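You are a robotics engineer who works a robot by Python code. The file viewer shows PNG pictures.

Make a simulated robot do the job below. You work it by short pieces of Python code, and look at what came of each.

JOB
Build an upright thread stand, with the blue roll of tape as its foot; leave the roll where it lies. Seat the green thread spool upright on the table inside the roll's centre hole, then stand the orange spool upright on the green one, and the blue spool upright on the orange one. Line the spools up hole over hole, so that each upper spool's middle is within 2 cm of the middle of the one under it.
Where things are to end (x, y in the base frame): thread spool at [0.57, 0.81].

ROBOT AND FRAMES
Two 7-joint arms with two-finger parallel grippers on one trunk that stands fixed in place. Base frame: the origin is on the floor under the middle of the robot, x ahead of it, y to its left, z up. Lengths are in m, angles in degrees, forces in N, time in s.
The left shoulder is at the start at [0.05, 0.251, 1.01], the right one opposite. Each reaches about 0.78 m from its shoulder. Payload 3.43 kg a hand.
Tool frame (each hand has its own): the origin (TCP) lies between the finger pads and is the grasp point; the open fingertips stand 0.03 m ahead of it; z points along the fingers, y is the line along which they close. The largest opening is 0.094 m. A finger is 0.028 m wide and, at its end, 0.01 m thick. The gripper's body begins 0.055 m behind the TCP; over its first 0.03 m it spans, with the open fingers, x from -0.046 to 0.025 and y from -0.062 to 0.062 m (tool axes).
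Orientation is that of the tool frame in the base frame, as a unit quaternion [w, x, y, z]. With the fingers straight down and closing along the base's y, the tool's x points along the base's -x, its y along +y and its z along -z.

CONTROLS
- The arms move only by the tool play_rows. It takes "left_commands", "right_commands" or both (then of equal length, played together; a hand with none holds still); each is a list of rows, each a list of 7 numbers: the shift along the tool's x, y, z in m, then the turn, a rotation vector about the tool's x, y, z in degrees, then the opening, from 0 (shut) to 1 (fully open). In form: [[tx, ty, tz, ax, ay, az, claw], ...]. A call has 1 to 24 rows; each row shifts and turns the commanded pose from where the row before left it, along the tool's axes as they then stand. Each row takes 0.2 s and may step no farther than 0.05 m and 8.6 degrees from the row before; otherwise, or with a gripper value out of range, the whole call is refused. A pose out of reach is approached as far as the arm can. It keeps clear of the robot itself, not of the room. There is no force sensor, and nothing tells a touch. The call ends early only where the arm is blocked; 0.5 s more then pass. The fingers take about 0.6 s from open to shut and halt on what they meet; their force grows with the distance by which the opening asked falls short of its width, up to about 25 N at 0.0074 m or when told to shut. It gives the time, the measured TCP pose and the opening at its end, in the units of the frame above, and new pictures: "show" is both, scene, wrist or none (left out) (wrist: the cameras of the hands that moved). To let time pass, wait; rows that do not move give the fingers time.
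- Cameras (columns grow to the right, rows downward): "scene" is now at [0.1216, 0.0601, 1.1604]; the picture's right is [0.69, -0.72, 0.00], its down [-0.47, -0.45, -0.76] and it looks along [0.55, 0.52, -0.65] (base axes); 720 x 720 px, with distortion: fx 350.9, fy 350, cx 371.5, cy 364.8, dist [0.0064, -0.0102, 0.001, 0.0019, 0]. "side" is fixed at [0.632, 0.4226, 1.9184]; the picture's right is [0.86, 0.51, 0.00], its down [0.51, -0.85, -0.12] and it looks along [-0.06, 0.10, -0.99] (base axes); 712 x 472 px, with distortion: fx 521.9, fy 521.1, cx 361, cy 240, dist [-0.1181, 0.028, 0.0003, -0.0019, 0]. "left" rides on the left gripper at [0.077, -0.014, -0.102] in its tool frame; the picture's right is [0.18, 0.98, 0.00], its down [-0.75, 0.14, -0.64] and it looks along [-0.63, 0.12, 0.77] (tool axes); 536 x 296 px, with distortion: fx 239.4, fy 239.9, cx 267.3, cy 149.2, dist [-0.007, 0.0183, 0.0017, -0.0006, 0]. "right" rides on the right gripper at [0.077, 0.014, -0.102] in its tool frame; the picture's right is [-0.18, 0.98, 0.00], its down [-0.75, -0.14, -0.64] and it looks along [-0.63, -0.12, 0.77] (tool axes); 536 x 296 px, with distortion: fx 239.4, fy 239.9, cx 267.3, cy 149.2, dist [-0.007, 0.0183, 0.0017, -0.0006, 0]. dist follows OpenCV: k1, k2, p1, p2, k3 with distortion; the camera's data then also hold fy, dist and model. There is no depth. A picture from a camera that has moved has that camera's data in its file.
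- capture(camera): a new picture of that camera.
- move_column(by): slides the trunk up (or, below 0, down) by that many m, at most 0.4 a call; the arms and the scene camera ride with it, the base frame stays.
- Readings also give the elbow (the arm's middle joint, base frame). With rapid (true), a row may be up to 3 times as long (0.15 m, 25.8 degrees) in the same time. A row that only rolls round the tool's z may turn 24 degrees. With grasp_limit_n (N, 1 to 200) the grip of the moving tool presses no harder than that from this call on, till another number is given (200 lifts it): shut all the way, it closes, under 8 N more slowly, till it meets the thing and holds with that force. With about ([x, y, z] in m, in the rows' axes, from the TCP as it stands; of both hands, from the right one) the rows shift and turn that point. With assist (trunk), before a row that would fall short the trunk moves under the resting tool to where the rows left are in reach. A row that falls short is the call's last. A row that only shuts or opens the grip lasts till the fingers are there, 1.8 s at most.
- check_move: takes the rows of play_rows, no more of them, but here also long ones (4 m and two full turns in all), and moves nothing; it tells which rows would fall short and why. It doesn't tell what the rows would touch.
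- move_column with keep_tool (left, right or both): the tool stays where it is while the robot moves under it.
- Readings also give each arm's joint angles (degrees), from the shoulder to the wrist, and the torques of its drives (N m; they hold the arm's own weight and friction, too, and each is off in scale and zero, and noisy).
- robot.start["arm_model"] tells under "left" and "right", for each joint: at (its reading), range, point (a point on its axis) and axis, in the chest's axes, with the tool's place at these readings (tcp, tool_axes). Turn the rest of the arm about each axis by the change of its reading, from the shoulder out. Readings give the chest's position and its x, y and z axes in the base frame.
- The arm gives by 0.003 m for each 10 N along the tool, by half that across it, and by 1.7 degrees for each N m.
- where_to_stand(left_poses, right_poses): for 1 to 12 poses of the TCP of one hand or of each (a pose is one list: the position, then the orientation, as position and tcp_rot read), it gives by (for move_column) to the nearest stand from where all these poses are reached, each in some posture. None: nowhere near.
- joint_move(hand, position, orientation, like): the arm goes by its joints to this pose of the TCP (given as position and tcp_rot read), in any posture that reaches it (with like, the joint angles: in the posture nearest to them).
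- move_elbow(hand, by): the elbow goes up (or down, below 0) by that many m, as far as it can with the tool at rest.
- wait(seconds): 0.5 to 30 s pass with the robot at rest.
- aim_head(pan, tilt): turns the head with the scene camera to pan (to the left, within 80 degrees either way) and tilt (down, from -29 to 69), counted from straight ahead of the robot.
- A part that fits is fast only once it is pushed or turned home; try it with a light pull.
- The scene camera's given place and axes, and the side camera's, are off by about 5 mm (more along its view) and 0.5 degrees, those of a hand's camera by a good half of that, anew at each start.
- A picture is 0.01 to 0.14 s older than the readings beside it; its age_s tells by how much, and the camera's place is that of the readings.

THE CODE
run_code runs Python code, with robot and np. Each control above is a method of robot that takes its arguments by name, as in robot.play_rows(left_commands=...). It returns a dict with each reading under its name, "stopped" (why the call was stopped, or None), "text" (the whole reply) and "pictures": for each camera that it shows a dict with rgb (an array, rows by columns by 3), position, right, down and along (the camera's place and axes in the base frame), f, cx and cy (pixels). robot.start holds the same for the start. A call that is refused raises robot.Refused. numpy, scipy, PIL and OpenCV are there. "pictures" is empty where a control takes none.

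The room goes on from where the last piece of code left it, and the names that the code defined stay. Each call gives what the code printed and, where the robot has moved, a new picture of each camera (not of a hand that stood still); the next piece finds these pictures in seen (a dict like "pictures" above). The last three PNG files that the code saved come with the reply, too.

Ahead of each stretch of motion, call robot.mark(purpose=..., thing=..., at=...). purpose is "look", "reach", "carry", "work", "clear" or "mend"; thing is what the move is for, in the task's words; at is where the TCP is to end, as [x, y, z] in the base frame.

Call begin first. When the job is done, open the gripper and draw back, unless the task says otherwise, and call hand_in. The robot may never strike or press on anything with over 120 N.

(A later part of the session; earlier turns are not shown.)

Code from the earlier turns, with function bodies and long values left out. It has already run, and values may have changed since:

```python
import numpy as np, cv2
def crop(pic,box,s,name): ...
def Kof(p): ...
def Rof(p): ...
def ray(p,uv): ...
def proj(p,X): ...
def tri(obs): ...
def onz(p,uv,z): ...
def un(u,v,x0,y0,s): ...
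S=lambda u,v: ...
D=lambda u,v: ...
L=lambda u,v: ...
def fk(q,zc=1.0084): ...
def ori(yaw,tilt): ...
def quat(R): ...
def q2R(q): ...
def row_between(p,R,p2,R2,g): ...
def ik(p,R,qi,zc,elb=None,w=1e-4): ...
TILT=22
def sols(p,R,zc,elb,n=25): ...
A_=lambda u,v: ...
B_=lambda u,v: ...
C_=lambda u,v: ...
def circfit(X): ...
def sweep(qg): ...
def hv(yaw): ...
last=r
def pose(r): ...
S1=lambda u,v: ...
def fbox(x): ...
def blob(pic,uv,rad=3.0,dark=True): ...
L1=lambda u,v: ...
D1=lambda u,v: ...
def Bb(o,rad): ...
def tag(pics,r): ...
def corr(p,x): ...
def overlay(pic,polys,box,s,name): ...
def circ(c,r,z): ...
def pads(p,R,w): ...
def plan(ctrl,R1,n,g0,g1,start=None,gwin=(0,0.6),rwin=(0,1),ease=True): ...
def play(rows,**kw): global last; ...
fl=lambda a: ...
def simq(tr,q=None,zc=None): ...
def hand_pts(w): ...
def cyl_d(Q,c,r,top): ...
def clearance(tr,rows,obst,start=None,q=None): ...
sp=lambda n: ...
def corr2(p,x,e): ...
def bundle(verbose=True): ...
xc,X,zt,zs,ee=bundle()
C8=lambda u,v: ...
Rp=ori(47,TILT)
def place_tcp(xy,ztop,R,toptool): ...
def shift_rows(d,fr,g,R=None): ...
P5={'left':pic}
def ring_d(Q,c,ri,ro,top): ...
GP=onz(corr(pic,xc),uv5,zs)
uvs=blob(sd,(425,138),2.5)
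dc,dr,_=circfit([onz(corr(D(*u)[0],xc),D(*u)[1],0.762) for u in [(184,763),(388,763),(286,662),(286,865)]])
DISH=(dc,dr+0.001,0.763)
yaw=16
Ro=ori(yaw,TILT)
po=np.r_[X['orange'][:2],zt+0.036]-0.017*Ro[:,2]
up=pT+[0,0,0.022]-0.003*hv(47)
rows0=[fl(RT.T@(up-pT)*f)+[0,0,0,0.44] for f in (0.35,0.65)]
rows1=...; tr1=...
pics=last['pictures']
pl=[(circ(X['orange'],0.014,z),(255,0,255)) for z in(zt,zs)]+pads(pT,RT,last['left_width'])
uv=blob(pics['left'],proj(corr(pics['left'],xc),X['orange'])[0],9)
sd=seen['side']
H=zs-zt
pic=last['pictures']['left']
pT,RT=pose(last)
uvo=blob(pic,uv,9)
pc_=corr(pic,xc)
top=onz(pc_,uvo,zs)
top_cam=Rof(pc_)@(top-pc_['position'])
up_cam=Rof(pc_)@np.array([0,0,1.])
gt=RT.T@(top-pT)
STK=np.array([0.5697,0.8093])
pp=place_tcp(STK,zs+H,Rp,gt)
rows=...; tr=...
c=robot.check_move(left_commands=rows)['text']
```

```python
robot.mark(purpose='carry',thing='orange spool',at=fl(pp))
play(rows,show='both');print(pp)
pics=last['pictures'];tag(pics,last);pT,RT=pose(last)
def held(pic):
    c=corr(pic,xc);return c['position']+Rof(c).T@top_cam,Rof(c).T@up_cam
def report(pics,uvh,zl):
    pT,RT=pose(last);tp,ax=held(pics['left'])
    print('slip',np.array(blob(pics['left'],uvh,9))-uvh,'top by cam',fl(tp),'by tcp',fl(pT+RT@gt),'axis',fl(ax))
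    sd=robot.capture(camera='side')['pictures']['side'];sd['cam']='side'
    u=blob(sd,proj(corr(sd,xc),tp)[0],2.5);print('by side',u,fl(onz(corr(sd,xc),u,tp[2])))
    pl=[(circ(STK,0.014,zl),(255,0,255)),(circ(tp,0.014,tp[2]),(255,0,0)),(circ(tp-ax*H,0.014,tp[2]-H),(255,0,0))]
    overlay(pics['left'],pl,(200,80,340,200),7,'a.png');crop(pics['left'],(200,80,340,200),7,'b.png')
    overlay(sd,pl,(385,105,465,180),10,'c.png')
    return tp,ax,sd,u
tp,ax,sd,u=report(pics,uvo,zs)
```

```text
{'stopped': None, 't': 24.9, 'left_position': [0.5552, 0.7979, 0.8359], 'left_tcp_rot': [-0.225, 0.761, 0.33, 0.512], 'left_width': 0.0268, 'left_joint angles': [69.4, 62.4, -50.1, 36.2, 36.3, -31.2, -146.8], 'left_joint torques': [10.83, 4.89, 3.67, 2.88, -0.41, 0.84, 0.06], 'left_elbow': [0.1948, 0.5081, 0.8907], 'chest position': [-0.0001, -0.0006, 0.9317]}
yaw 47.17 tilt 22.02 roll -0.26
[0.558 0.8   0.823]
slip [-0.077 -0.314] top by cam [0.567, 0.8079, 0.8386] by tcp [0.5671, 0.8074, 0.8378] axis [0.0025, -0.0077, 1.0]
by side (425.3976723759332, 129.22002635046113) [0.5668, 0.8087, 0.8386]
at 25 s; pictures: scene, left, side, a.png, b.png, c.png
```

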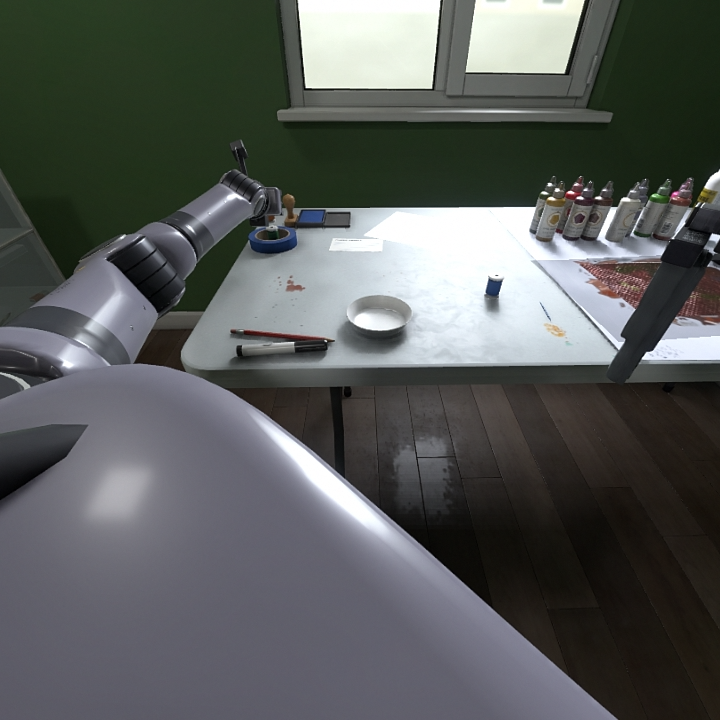

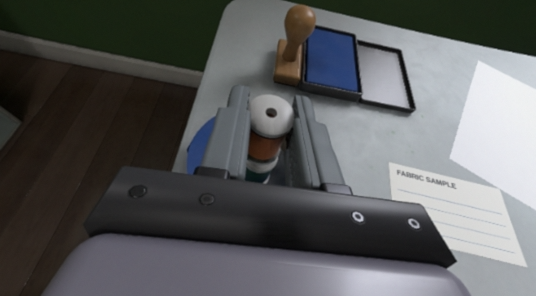

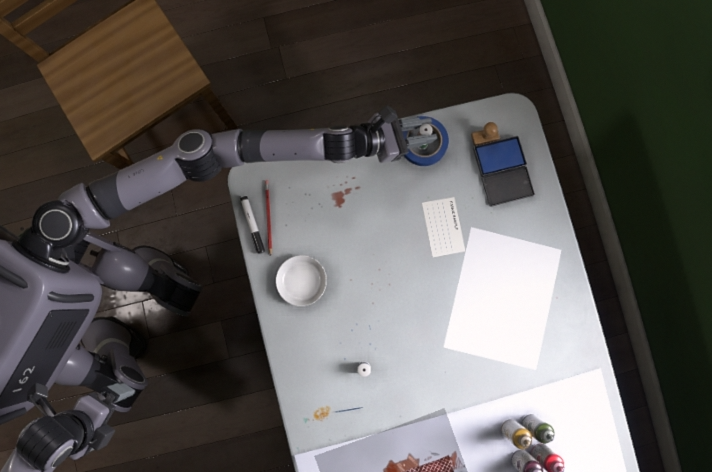

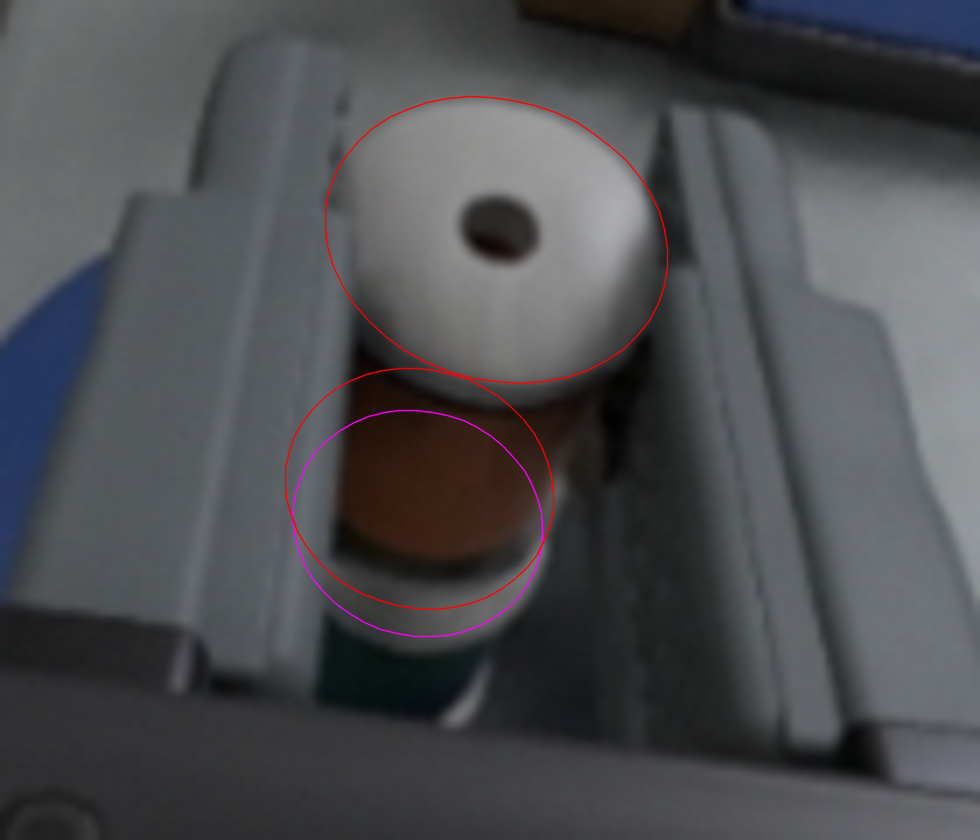

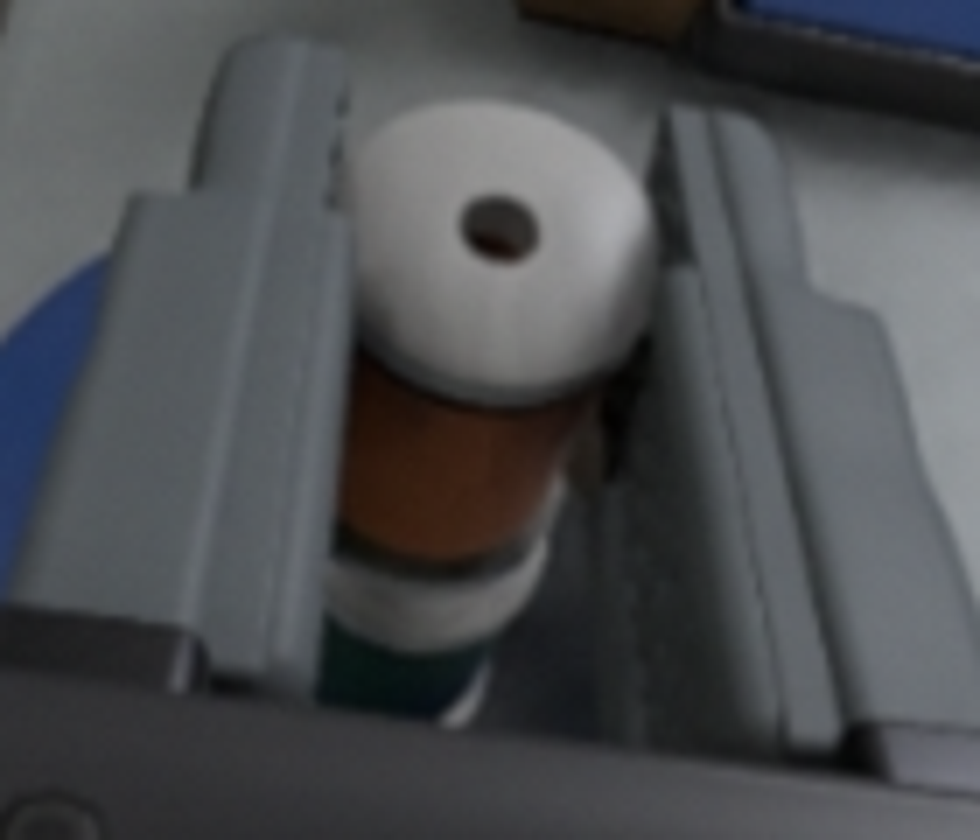

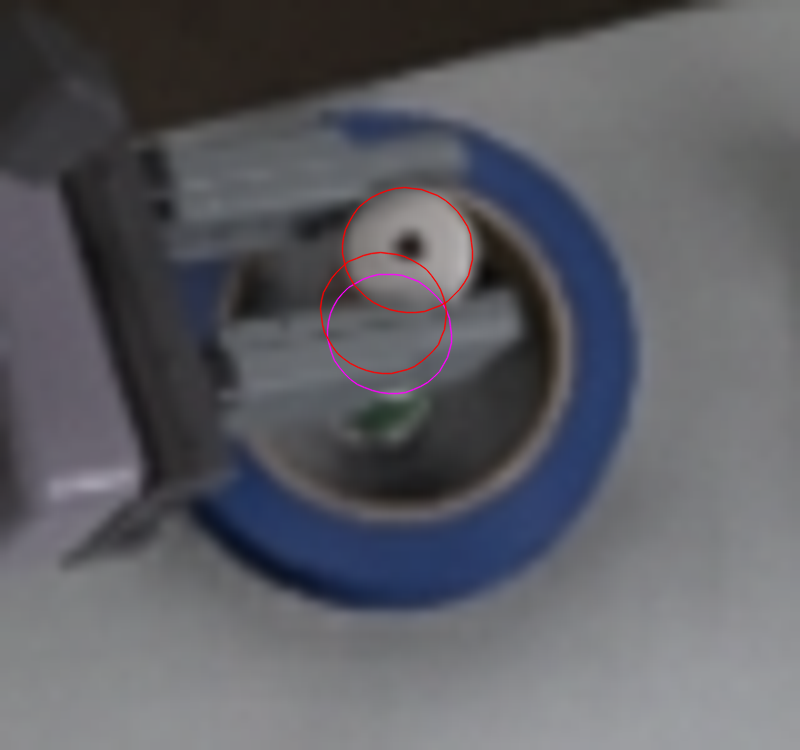

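```python
def vec_rows(ds,g):
    R=pose(last)[1];return [fl(R.T@np.array(d))+[0,0,0,g] for d in ds]
robot.mark(purpose='carry',thing='orange spool',at=fl(pp))
play(vec_rows([[0.002,0.0008,-0.004],[0.0008,0.0004,-0.004],[0,0,-0.003],[0,0,-0.002]],0),show='both');
pics=last['pictures'];tag(pics,last)
tp,ax,sd,u=report(pics,uvo,zs)
```

```text
{'stopped': None, 't': 26.1, 'left_position': [0.5599, 0.801, 0.8235], 'left_tcp_rot': [-0.224, 0.761, 0.329, 0.512], 'left_width': 0.0268, 'left_joint angles': [70.1, 59.7, -50.2, 30.8, 37.1, -28.1, -149.2], 'left_joint torques': [11.69, 4.74, 3.25, 2.54, -0.28, 0.87, 0.01], 'left_elbow': [0.2095, 0.502, 0.8892], 'chest position': [-0.0001, -0.0006, 0.9317]}
yaw 47.01 tilt 22.03 roll -0.23
slip [-0.082 -0.306] top by cam [0.5711, 0.8123, 0.8247] by tcp [0.5718, 0.8104, 0.8254] axis [0.0031, -0.0088, 1.0]
by side (427.2407102539981, 131.0217544684854) [0.5715, 0.8122, 0.8247]
at 26 s; pictures: scene, left, side, a.png, b.png, c.png
```

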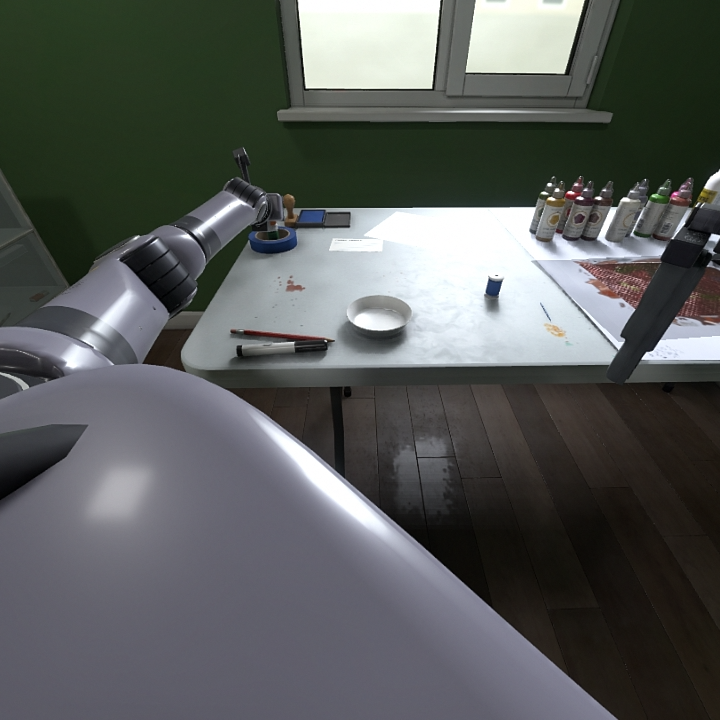

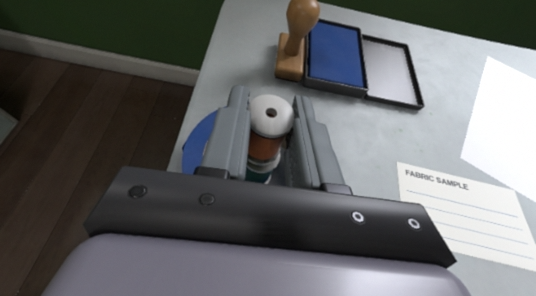

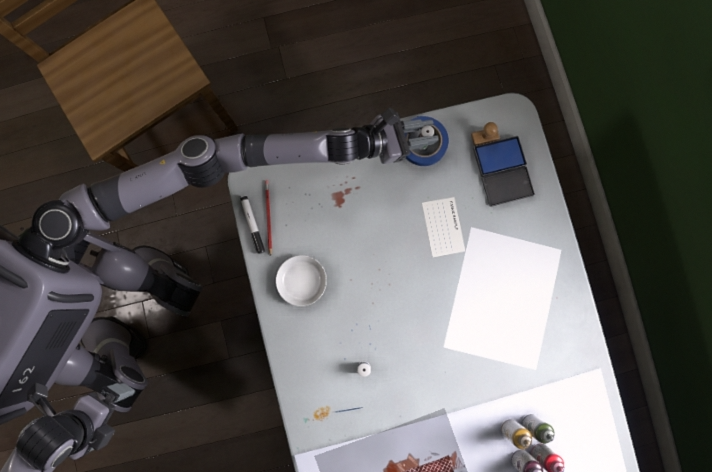

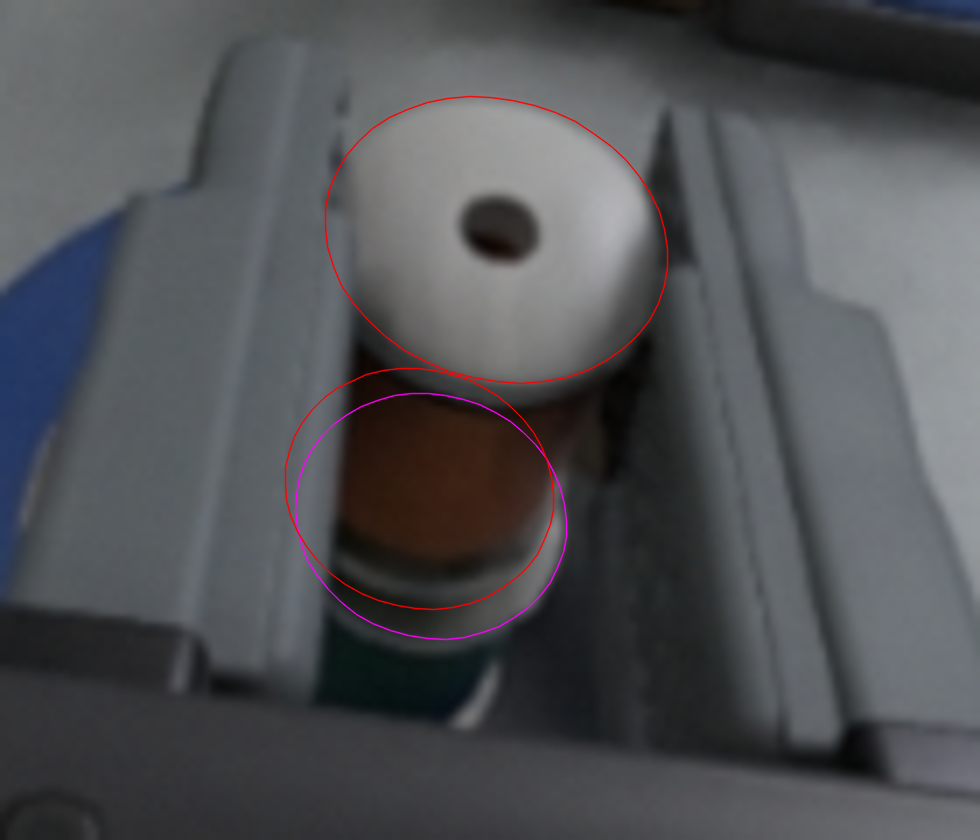

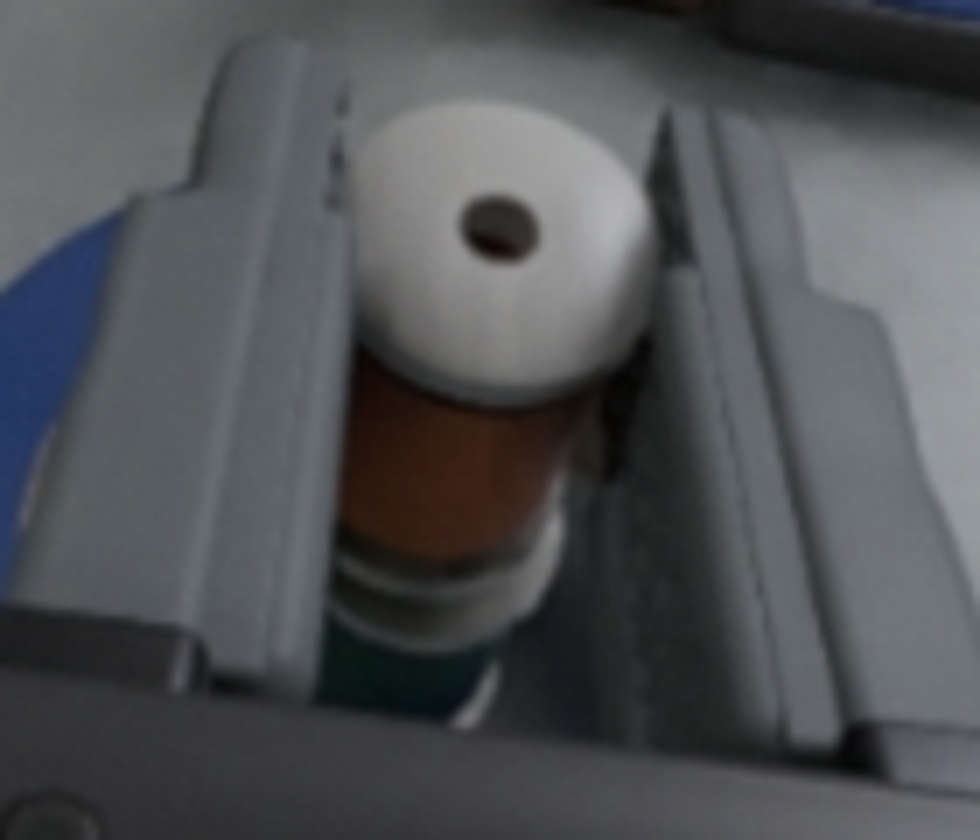

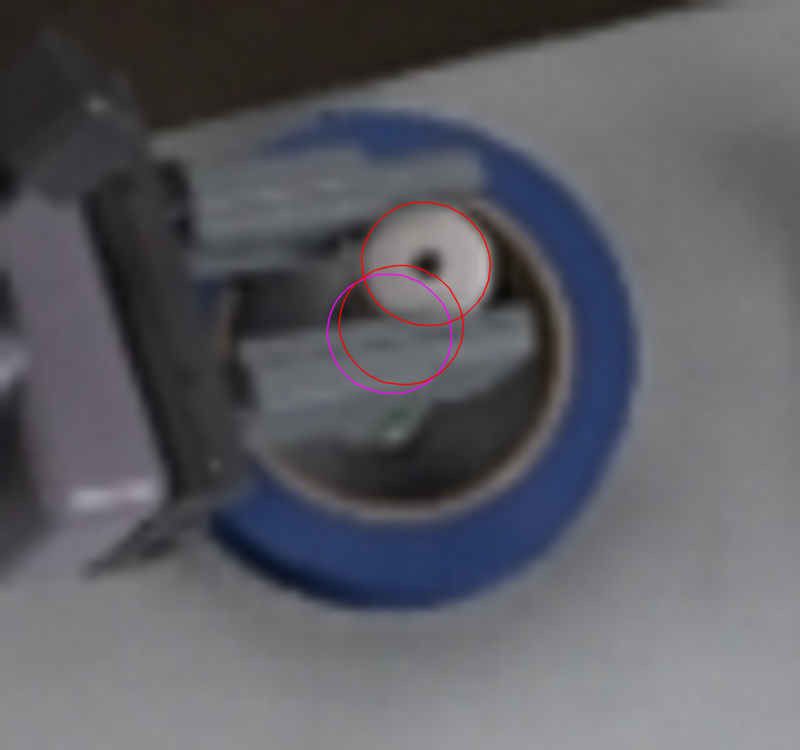

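```python
play(vec_rows([[-0.0015,-0.0024,0.0006],[0,0,-0.001],[0,0,-0.0012]],0),show='both');
pics=last['pictures'];tag(pics,last)
tp,ax,sd,u=report(pics,uvo,zs)
```

```text
{'stopped': None, 't': 27.0, 'left_position': [0.559, 0.7992, 0.8224], 'left_tcp_rot': [-0.225, 0.76, 0.33, 0.514], 'left_width': 0.0268, 'left_joint angles': [69.1, 60.4, -50.2, 32.5, 36.2, -28.6, -147.3], 'left_joint torques': [10.1, 4.44, 2.84, 1.79, -0.16, 0.49, -0.01], 'left_elbow': [0.2032, 0.5022, 0.8851], 'chest position': [-0.0003, -0.001, 0.9318]}
yaw 47.11 tilt 21.79 roll -0.16
slip [-0.056 -0.343] top by cam [0.5699, 0.8095, 0.8247] by tcp [0.5709, 0.8086, 0.8244] axis [-0.0006, -0.0098, 1.0]
by side (426.3232276119404, 132.04990671641792) [0.5709, 0.8091, 0.8247]
at 27 s; pictures: scene, side, a.png, b.png, c.png
```

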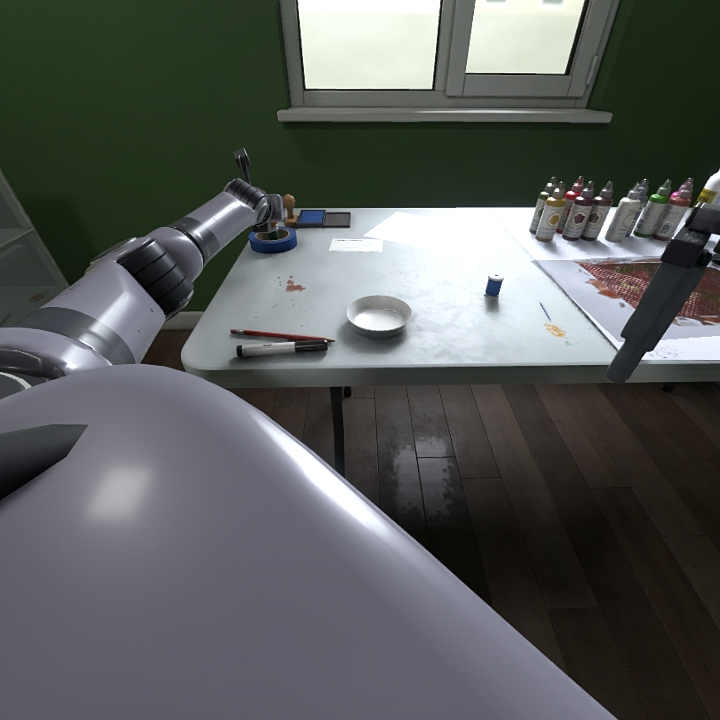

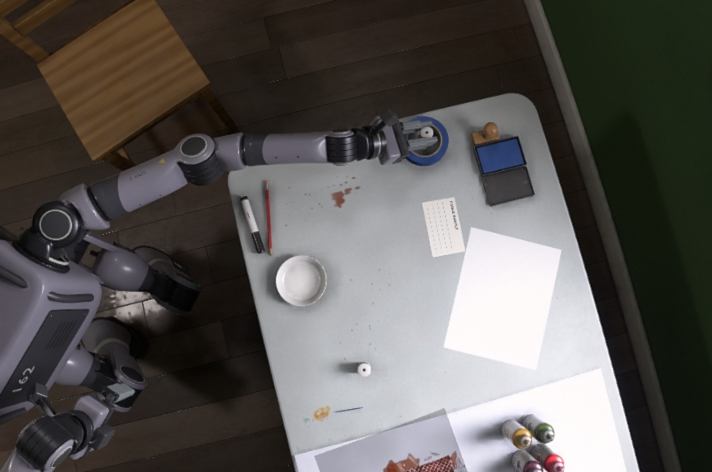

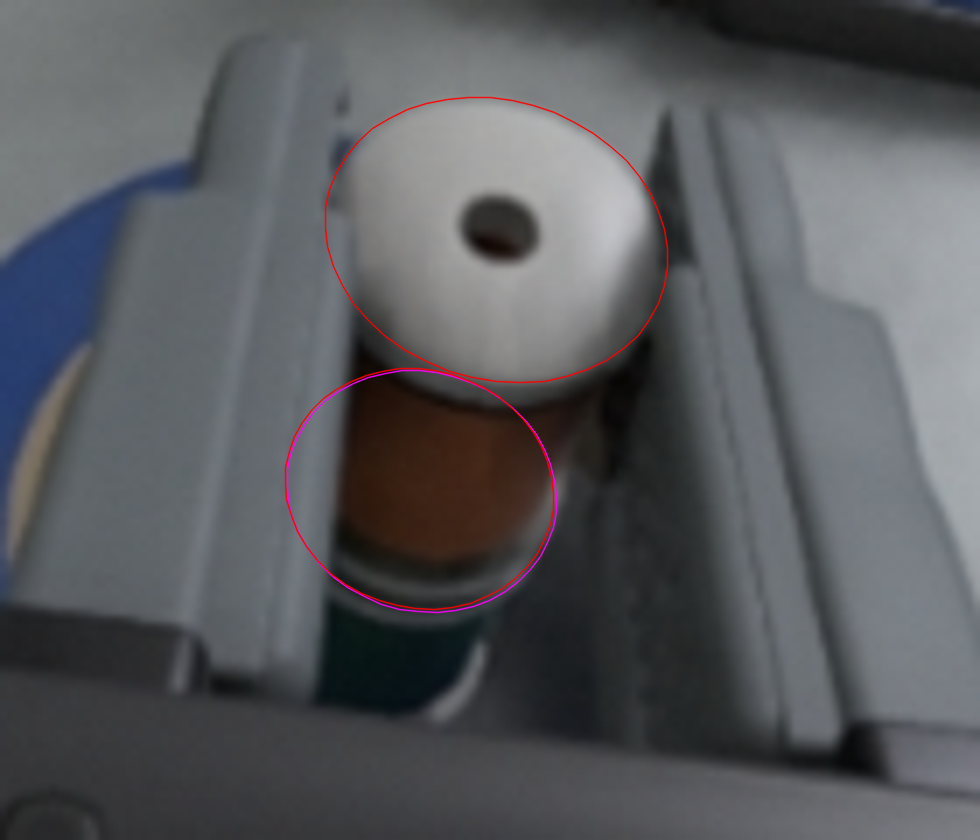

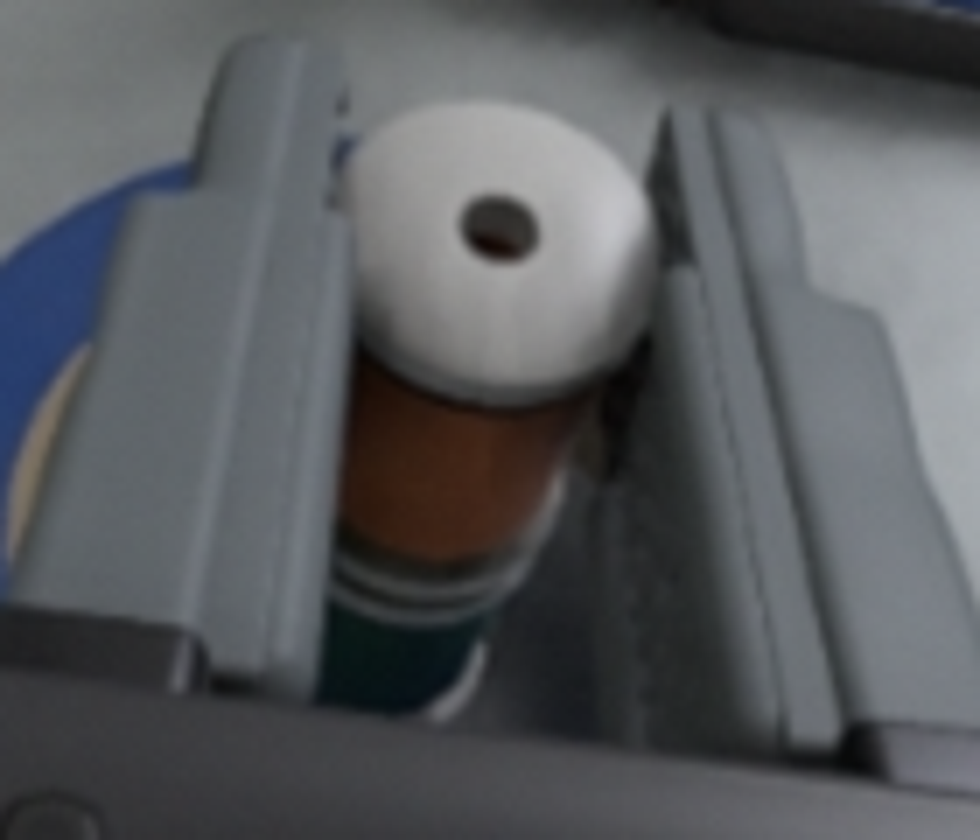

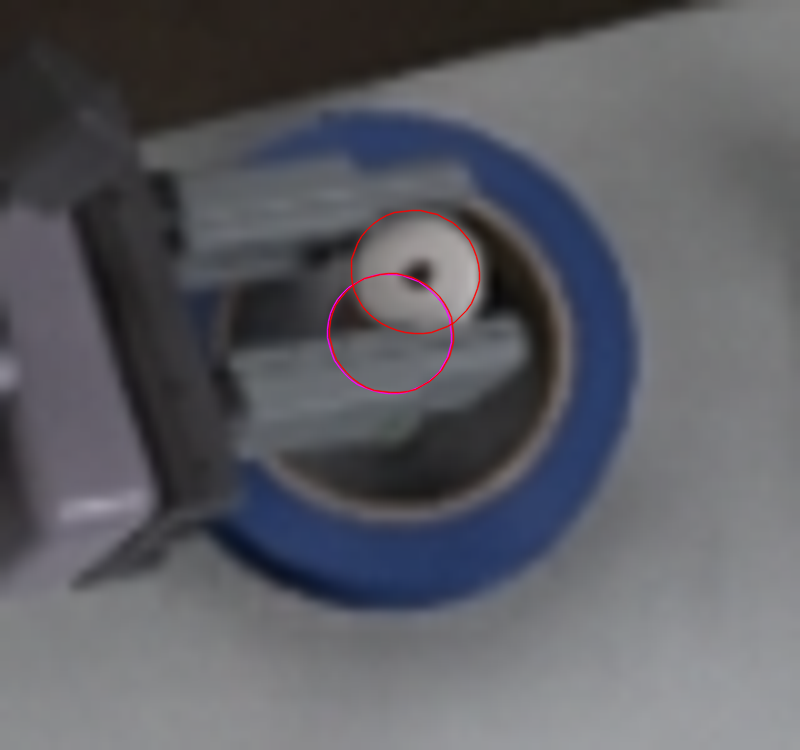

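```python
robot.mark(purpose='clear',thing='orange spool',at=fl(pose(last)[0]))
play([[0,0,0,0,0,0,0.56]],show='wrist');
pic=last['pictures']['left'];pic['cam']='left'
u=blob(pic,uvo,9);z2=0.8247;print(u,uvo,fl(onz(corr(pic,xc),u,z2)))
crop(pic,(200,80,340,200),7,'a.png')
sd=robot.capture(camera='side')['pictures']['side'];sd['cam']='side';us2=blob(sd,(426.3,132),2.5);print(us2,fl(onz(corr(sd,xc),us2,z2)),'blue',blob(sd,(363.7,369.5),2.5))
yaw=14
Rb=ori(yaw,TILT);pb=np.r_[X['blue'][:2],zt+0.036]-0.016*Rb[:,2]
pT,RT=pose(last)
rows,tr=plan([pT-0.08*hv(47)+[0,0,0.055],np.array([0.55,0.60,0.88]),pb-0.09*hv(yaw)+[0,0.03,0.08],pb-0.04*hv(yaw)+[0,0,0.03],pb],Rb,19,0.56,0.56,rwin=(0.12,0.8))
clearance(tr,rows,dict(dish=DISH,blue=sp('blue'),stack=(STK,0.0145,z2)))
print(robot.check_move(left_commands=rows)['text'])
```

```text
{'stopped': None, 't': 27.9, 'left_position': [0.5595, 0.8, 0.8212], 'left_tcp_rot': [-0.225, 0.76, 0.329, 0.513], 'left_width': 0.053, 'left_joint angles': [68.9, 60.4, -50.2, 32.7, 36.0, -28.5, -146.9], 'left_joint torques': [11.46, 4.82, 3.55, 2.5, -0.22, 0.72, -0.03], 'left_elbow': [0.2039, 0.5019, 0.8872], 'chest position': [-0.0001, -0.0006, 0.9317]}
yaw 47.09 tilt 21.85 roll -0.25
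(270.68400144231964, 110.99642528535549) (270.81344320889593, 112.8213115567911) [0.5698, 0.8093, 0.8247]
(426.40926064227034, 131.91784914115013) [0.5709, 0.8095, 0.8247] blue (363.7211703958692, 369.51090074584044)
[0.552 0.792 0.829] elb [0.186 0.512 0.886] [  66.   64.  -50.   41.   34.  -32. -142.] {'dish': (0.238, 0.196), 'blue': (0.409, 0.411), 'stack': (0.011, 0.153)}
[0.539 0.774 0.843] elb [0.157 0.526 0.89 ] [  62.   70.  -49.   54.   32.  -38. -134.] {'dish': (0.226, 0.202), 'blue': (0.402, 0.409), 'stack': (0.018, 0.178)}
[0.525 0.743 0.861] elb [0.128 0.537 0.9  ] [  59.   77.  -49.   68.   30.  -45. -126.] {'dish': (0.207, 0.199), 'blue': (0.387, 0.403), 'stack': (0.045, 0.216)}
[0.521 0.706 0.874] elb [0.111 0.542 0.909] [  57.   81.  -49.   79.   31.  -49. -123.] {'dish': (0.187, 0.192), 'blue': (0.369, 0.395), 'stack': (0.074, 0.249)}
[0.528 0.668 0.878] elb [0.109 0.543 0.909] [  57.   81.  -49.   85.   31.  -52. -121.] {'dish': (0.165, 0.179), 'blue': (0.34, 0.378), 'stack': (0.1, 0.273)}
[0.539 0.63  0.878] elb [0.116 0.541 0.906] [  58.   79.  -49.   90.   30.  -55. -120.] {'dish': (0.145, 0.164), 'blue': (0.307, 0.357), 'stack': (0.13, 0.295)}
[0.549 0.592 0.877] elb [0.124 0.538 0.901] [  58.   77.  -49.   94.   28.  -57. -119.] {'dish': (0.124, 0.152), 'blue': (0.276, 0.338), 'stack': (0.163, 0.317)}
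[0.559 0.554 0.876] elb [0.135 0.535 0.895] [  58.   75.  -49.   98.   27.  -60. -118.] {'dish': (0.104, 0.143), 'blue': (0.247, 0.321), 'stack': (0.199, 0.341)}
[0.567 0.516 0.874] elb [0.148 0.529 0.888] [  59.   72.  -50.  100.   26.  -62. -118.] {'dish': (0.093, 0.137), 'blue': (0.217, 0.305), 'stack': (0.237, 0.365)}
[0.576 0.478 0.871] elb [0.163 0.522 0.88 ] [  60.   68.  -50.  103.   24.  -65. -117.] {'dish': (0.09, 0.132), 'blue': (0.182, 0.291), 'stack': (0.275, 0.385)}
[0.584 0.439 0.868] elb [0.18  0.513 0.872] [  60.   64.  -51.  104.   23.  -67. -117.] {'dish': (0.087, 0.127), 'blue': (0.147, 0.279), 'stack': (0.314, 0.4)}
[0.593 0.401 0.865] elb [0.198 0.501 0.864] [  61.   60.  -52.  105.   21.  -69. -117.] {'dish': (0.084, 0.122), 'blue': (0.116, 0.268), 'stack': (0.353, 0.408)}
[0.603 0.364 0.86 ] elb [0.217 0.487 0.857] [  62.   55.  -54.  105.   19.  -70. -118.] {'dish': (0.079, 0.116), 'blue': (0.089, 0.257), 'stack': (0.391, 0.413)}
[0.616 0.327 0.852] elb [0.236 0.469 0.849] [  63.   50.  -55.  103.   17.  -69. -118.] {'dish': (0.074, 0.107), 'blue': (0.07, 0.244), 'stack': (0.425, 0.414)}
[0.635 0.298 0.836] elb [0.257 0.445 0.838] [  63.   44.  -57.   98.   13.  -70. -117.] {'dish': (0.075, 0.091), 'blue': (0.051, 0.223), 'stack': (0.453, 0.418)}
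[0.66  0.293 0.812] elb [0.268 0.428 0.83 ] [  63.   40.  -59.   90.   10.  -65. -116.] {'dish': (0.066, 0.071), 'blue': (0.025, 0.191), 'stack': (0.459, 0.424)}
[0.679 0.294 0.795] elb [0.275 0.416 0.826] [  62.   37.  -60.   84.    9.  -61. -116.] {'dish': (0.061, 0.056), 'blue': (0.012, 0.167), 'stack': (0.459, 0.429)}
[0.693 0.296 0.784] elb [0.28  0.408 0.824] [  63.   35.  -60.   79.    8.  -58. -116.] {'dish': (0.059, 0.047), 'blue': (0.012, 0.15), 'stack': (0.458, 0.432)}
[0.7   0.298 0.779] elb [0.282 0.403 0.823] [  63.   34.  -60.   76.    8.  -56. -116.] {'dish': (0.06, 0.043), 'blue': (0.012, 0.142), 'stack': (0.457, 0.433)}
every row is in reach
at 28 s; pictures: scene, left, side, a.png
```

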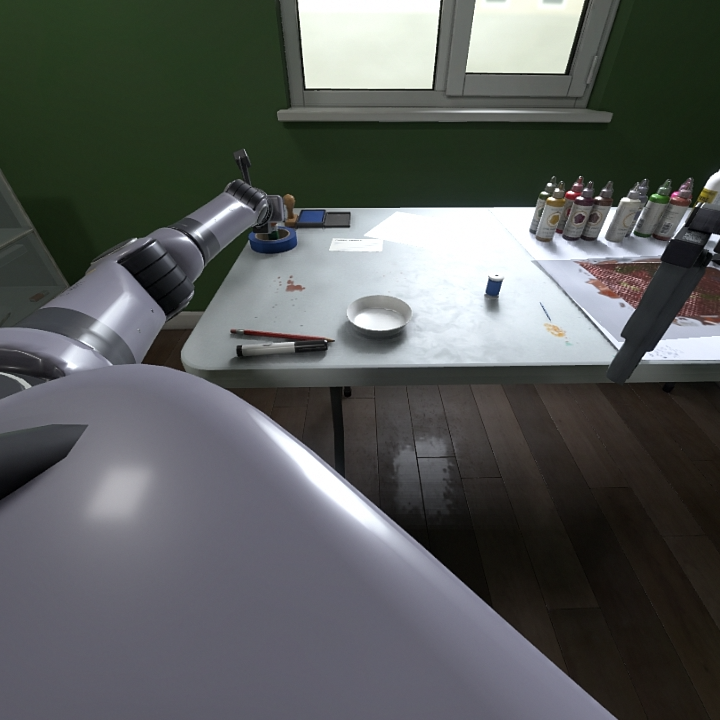

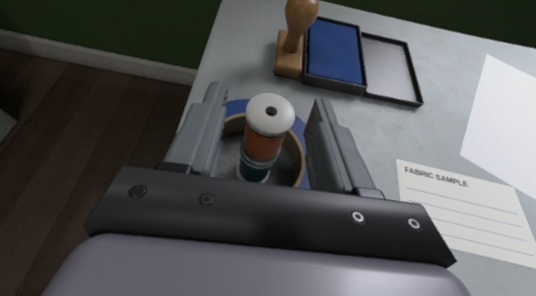

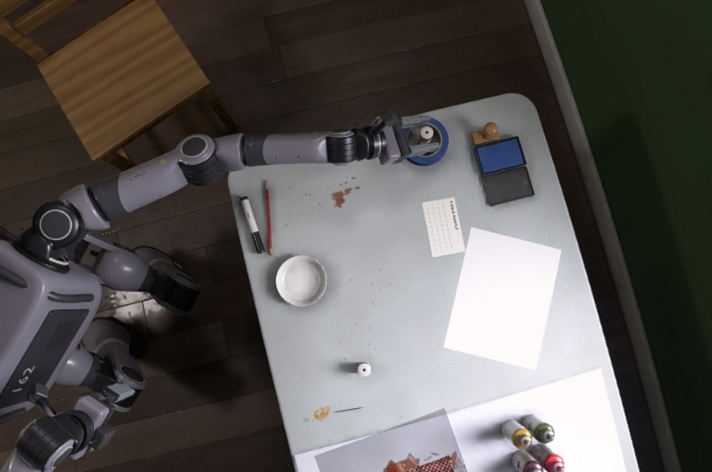

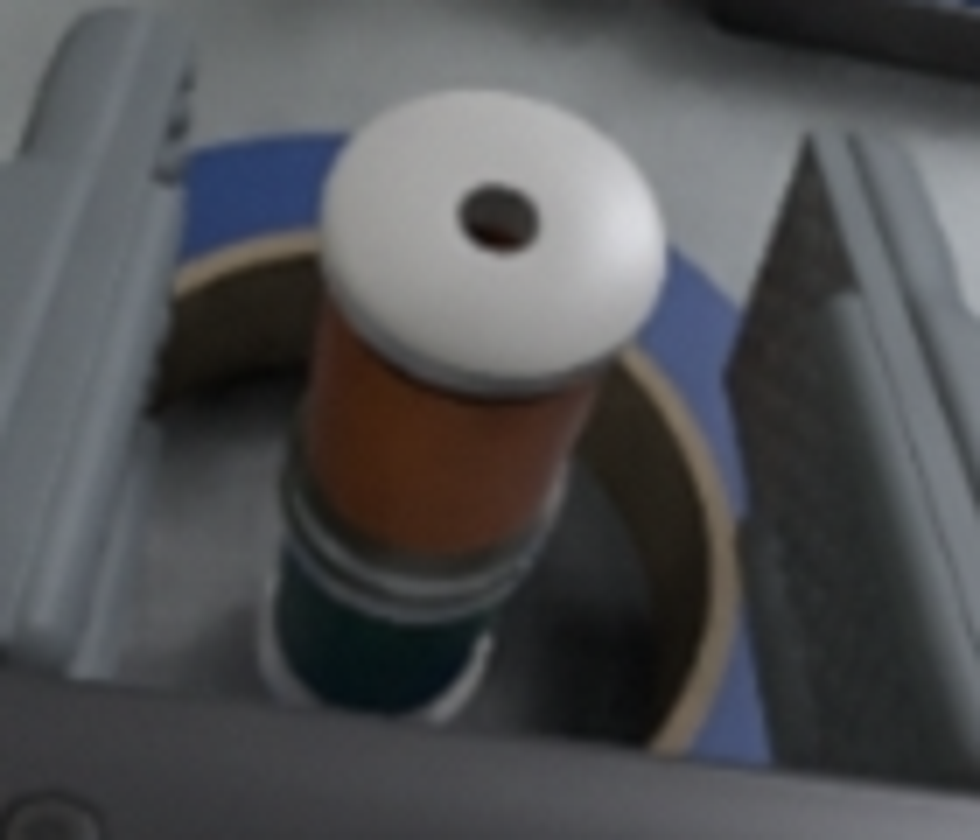

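```python
robot.mark(purpose='reach',thing='blue spool',at=fl(pb))
play(rows,show='both');print(pb)
pics=last['pictures'];tag(pics,last);pT,RT=pose(last)
pl=[(circ(X['blue'],0.014,z),(255,0,255)) for z in(zt,zs)]+pads(pT,RT,last['left_width'])
overlay(pics['left'],pl,(170,50,370,190),6,'a.png')
uv=blob(pics['left'],proj(corr(pics['left'],xc),X['blue'])[0],9);top=onz(corr(pics['left'],xc),uv,zs);print(uv,fl(top),fl(RT.T@(top-pT)))
crop(pics['scene'],(230,180,330,270),10,'b.png')
```

```text
{'stopped': None, 't': 32.1, 'left_position': [0.6999, 0.296, 0.7782], 'left_tcp_rot': [-0.07, 0.823, 0.102, 0.555], 'left_width': 0.053, 'left_joint angles': [64.7, 34.5, -63.6, 76.0, 8.3, -56.2, -113.4], 'left_joint torques': [14.29, 1.81, 6.07, 2.82, -0.85, 0.36, 0.08], 'left_elbow': [0.284, 0.4053, 0.8269], 'chest position': [-0.0, 0.0009, 0.9301]}
yaw 14.25 tilt 22.00 roll -0.11
[0.7   0.298 0.779]
(267.1401731550739, 112.7582700198284) [0.7139, 0.3001, 0.7812] [0.0082, -0.0006, 0.0124]
at 32 s; pictures: scene, left, side, a.png, b.png
```

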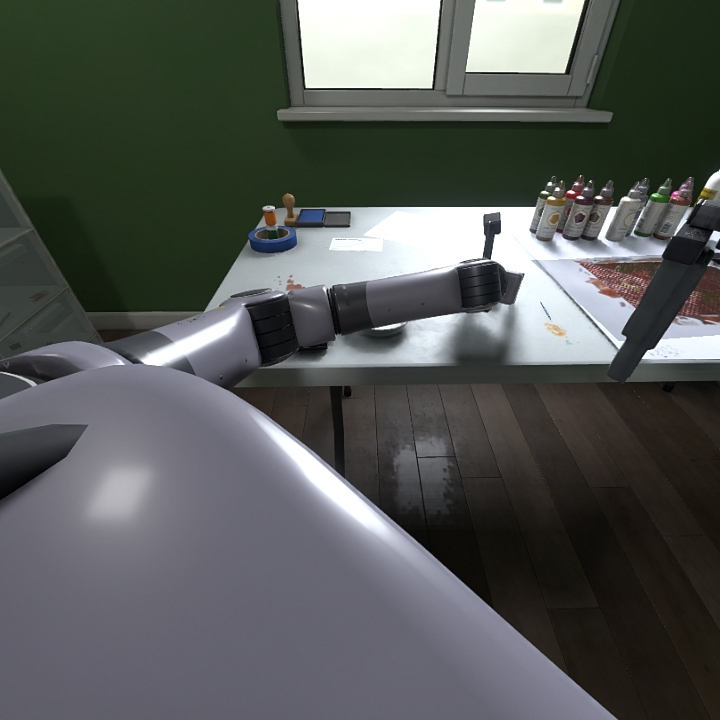

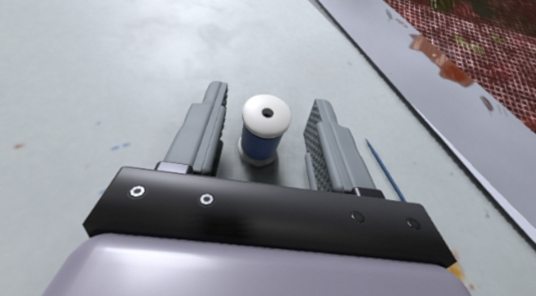

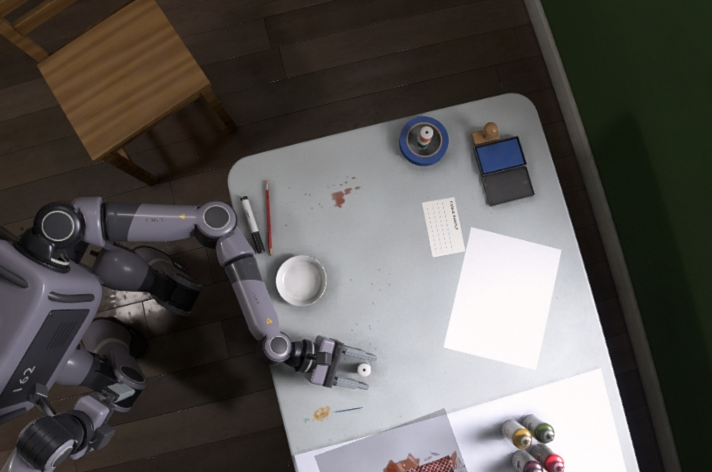

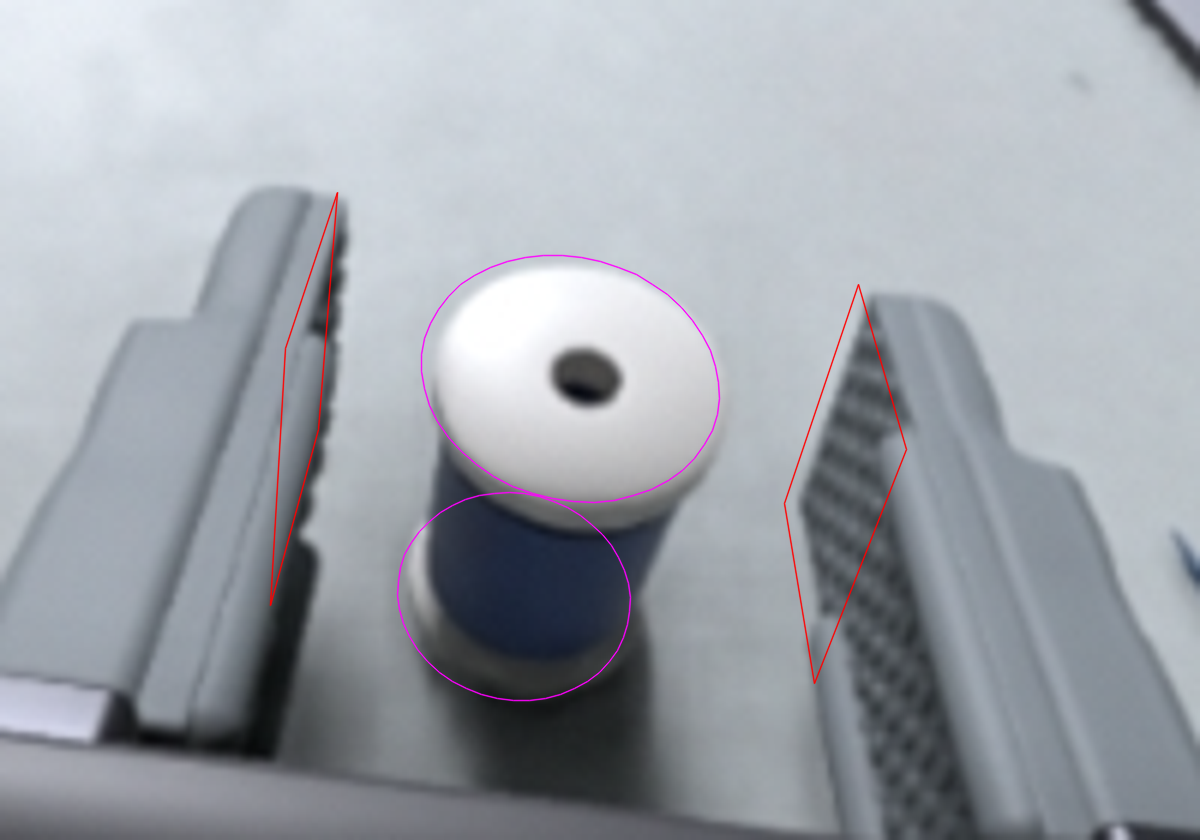

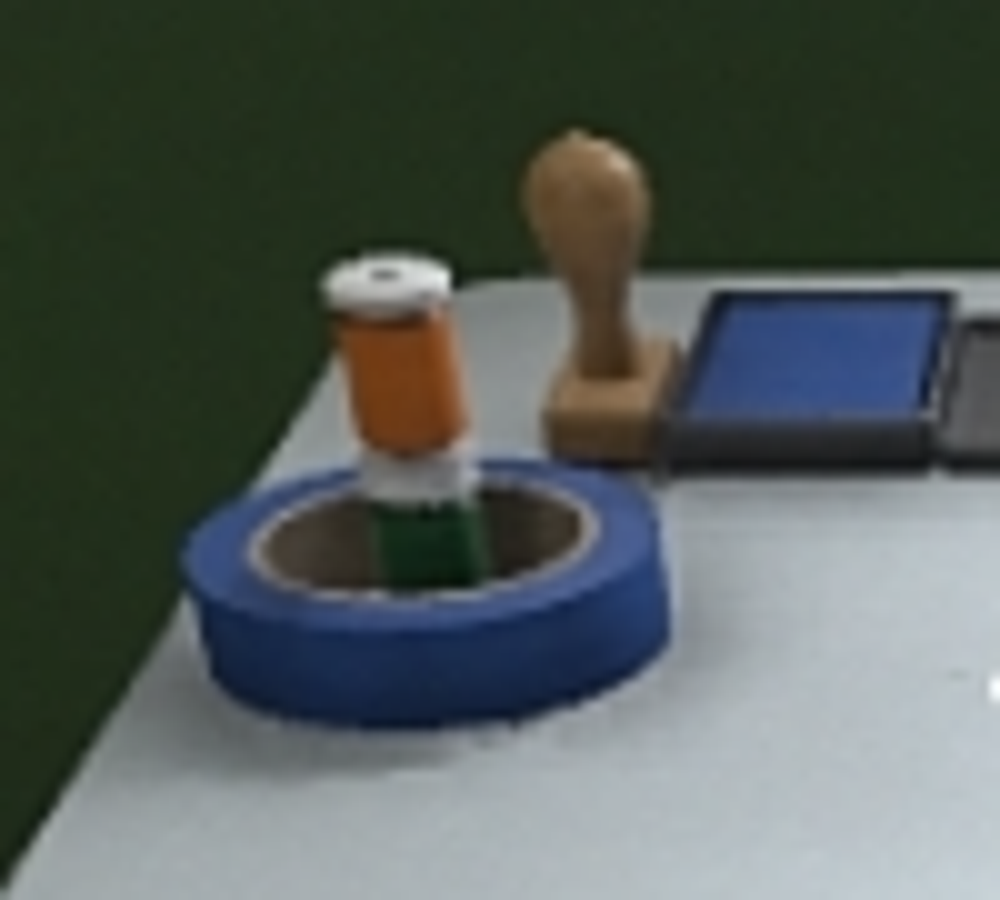

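```python
sd=seen['side'];sd['cam']='side';print('stack top by side',blob(sd,us2,2.5),us2)
robot.mark(purpose='reach',thing='blue spool',at=fl(pT+RT@[0,-0.0017,0]))
play([[0,-0.0017,0,0,0,0,0.42],[0,0,0,0,0,0,0]],grasp_limit_n=14,show='wrist');
pic=last['pictures']['left'];pic['cam']='left';pT,RT=pose(last)
uvb=blob(pic,(270.7,112.8),9);pc_=corr(pic,xc);top=onz(pc_,uvb,zs);top_cam=Rof(pc_)@(top-pc_['position']);up_cam=Rof(pc_)@np.array([0,0,1.])
gt=RT.T@(top-pT);print(uvb,fl(top),fl(gt))
crop(pic,(200,70,340,190),5,'a.png')
STK=np.array([0.5702,0.8094]);H=0.0437
pp=place_tcp(STK,z2+H,Rp,gt);print(pp)
assert 0.025<last['left_width']<0.029
rows,tr=plan([pT+[0,0,0.08],np.array([0.60,0.56,0.90]),pp-0.07*hv(47)+[0.01,-0.03,0.045],pp-0.003*hv(47)+[0,0,0.045],pp+[0,0,0.010]],Rp,20,0,0,rwin=(0.08,0.8))
print([(round(float((p_+R_@gt)[2]-H-z2),3),round(float(np.linalg.norm((p_+R_@gt)[:2]-STK)),3)) for p_,R_ in tr])
clearance(tr,[[0]*6+[0.3]]*len(tr),dict(dish=DISH,stack=(STK,0.0145,z2)))
c=robot.check_move(left_commands=rows)['text'];print(c)
```

```text
stack top by side (426.37251577658475, 131.89968917773382) (426.40926064227034, 131.91784914115013)
{'stopped': None, 't': 33.8, 'left_position': [0.6991, 0.299, 0.7789], 'left_tcp_rot': [-0.067, 0.822, 0.103, 0.556], 'left_width': 0.027, 'left_joint angles': [64.5, 35.0, -63.4, 76.3, 8.3, -55.6, -113.2], 'left_joint torques': [14.67, 1.92, 6.01, 2.58, -0.76, 0.28, -0.01], 'left_elbow': [0.2837, 0.4038, 0.8285], 'chest position': [-0.0, 0.0009, 0.9301]}
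yaw 14.01 tilt 21.88 roll 0.25
(270.79030880568166, 113.84779970333075) [0.7133, 0.3021, 0.7812] [0.0075, 0.0004, 0.0127]
[0.56  0.799 0.866]
[(-0.076, 0.526), (-0.053, 0.519), (-0.026, 0.497), (-0.008, 0.466), (0.004, 0.433), (0.011, 0.398), (0.017, 0.363), (0.021, 0.328), (0.026, 0.292), (0.03, 0.258), (0.034, 0.223), (0.037, 0.189), (0.04, 0.156), (0.042, 0.124), (0.044, 0.092), (0.045, 0.059), (0.043, 0.028), (0.032, 0.008), (0.018, 0.001), (0.01, 0.0)]
[0.699 0.3   0.791] elb [0.284 0.409 0.834] [  66.   35.  -63.   77.   10.  -57. -115.] {'dish': (0.065, 0.051), 'stack': (0.455, 0.429)}
[0.696 0.306 0.813] elb [0.283 0.416 0.844] [  68.   37.  -62.   79.   13.  -58. -117.] {'dish': (0.078, 0.065), 'stack': (0.448, 0.424)}
[0.689 0.327 0.84 ] elb [0.278 0.428 0.855] [  70.   40.  -61.   81.   16.  -61. -119.] {'dish': (0.09, 0.083), 'stack': (0.429, 0.417)}
[0.678 0.355 0.858] elb [0.269 0.443 0.863] [  71.   43.  -60.   84.   18.  -63. -120.] {'dish': (0.093, 0.096), 'stack': (0.404, 0.41)}
[0.666 0.386 0.87 ] elb [0.256 0.458 0.869] [  71.   47.  -59.   85.   19.  -65. -120.] {'dish': (0.095, 0.106), 'stack': (0.377, 0.402)}
[0.654 0.418 0.877] elb [0.243 0.472 0.874] [  71.   51.  -58.   87.   21.  -65. -121.] {'dish': (0.098, 0.115), 'stack': (0.35, 0.394)}
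[0.641 0.451 0.883] elb [0.228 0.484 0.878] [  70.   55.  -57.   87.   22.  -65. -121.] {'dish': (0.103, 0.123), 'stack': (0.322, 0.384)}
[0.629 0.483 0.888] elb [0.214 0.496 0.882] [  70.   58.  -56.   88.   23.  -65. -121.] {'dish': (0.109, 0.132), 'stack': (0.29, 0.372)}
[0.616 0.516 0.892] elb [0.2   0.505 0.887] [  70.   62.  -55.   87.   24.  -64. -122.] {'dish': (0.115, 0.141), 'stack': (0.256, 0.359)}
[0.602 0.548 0.896] elb [0.186 0.514 0.891] [  69.   65.  -55.   87.   25.  -63. -122.] {'dish': (0.125, 0.15), 'stack': (0.223, 0.343)}
[0.588 0.58  0.9  ] elb [0.173 0.521 0.896] [  69.   68.  -54.   85.   27.  -62. -123.] {'dish': (0.138, 0.16), 'stack': (0.19, 0.325)}
[0.574 0.612 0.903] elb [0.161 0.526 0.9  ] [  69.   71.  -53.   84.   28.  -61. -124.] {'dish': (0.154, 0.171), 'stack': (0.16, 0.307)}
[0.559 0.644 0.906] elb [0.149 0.531 0.904] [  69.   73.  -53.   82.   29.  -60. -124.] {'dish': (0.171, 0.184), 'stack': (0.132, 0.291)}
[0.545 0.676 0.908] elb [0.141 0.534 0.907] [  69.   75.  -53.   78.   30.  -58. -126.] {'dish': (0.192, 0.198), 'stack': (0.107, 0.275)}
[0.536 0.71  0.91 ] elb [0.14  0.535 0.909] [  69.   75.  -52.   73.   31.  -55. -129.] {'dish': (0.215, 0.213), 'stack': (0.086, 0.256)}
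[0.536 0.745 0.911] elb [0.15  0.532 0.91 ] [  71.   73.  -52.   63.   34.  -50. -136.] {'dish': (0.24, 0.229), 'stack': (0.07, 0.233)}
[0.548 0.774 0.909] elb [0.176 0.521 0.911] [  76.   68.  -51.   50.   36.  -44. -145.] {'dish': (0.261, 0.232), 'stack': (0.06, 0.208)}
[0.556 0.792 0.898] elb [0.198 0.509 0.913] [  79.   63.  -51.   39.   37.  -39. -152.] {'dish': (0.27, 0.224), 'stack': (0.048, 0.186)}
[0.559 0.798 0.884] elb [0.206 0.504 0.911] [  78.   61.  -51.   34.   38.  -36. -154.] {'dish': (0.268, 0.216), 'stack': (0.034, 0.172)}
[0.56  0.799 0.876] elb [0.207 0.504 0.908] [  78.   61.  -51.   33.   38.  -35. -153.] {'dish': (0.265, 0.212), 'stack': (0.026, 0.167)}
every row is in reach
at 34 s; pictures: scene, left, side, a.png
```

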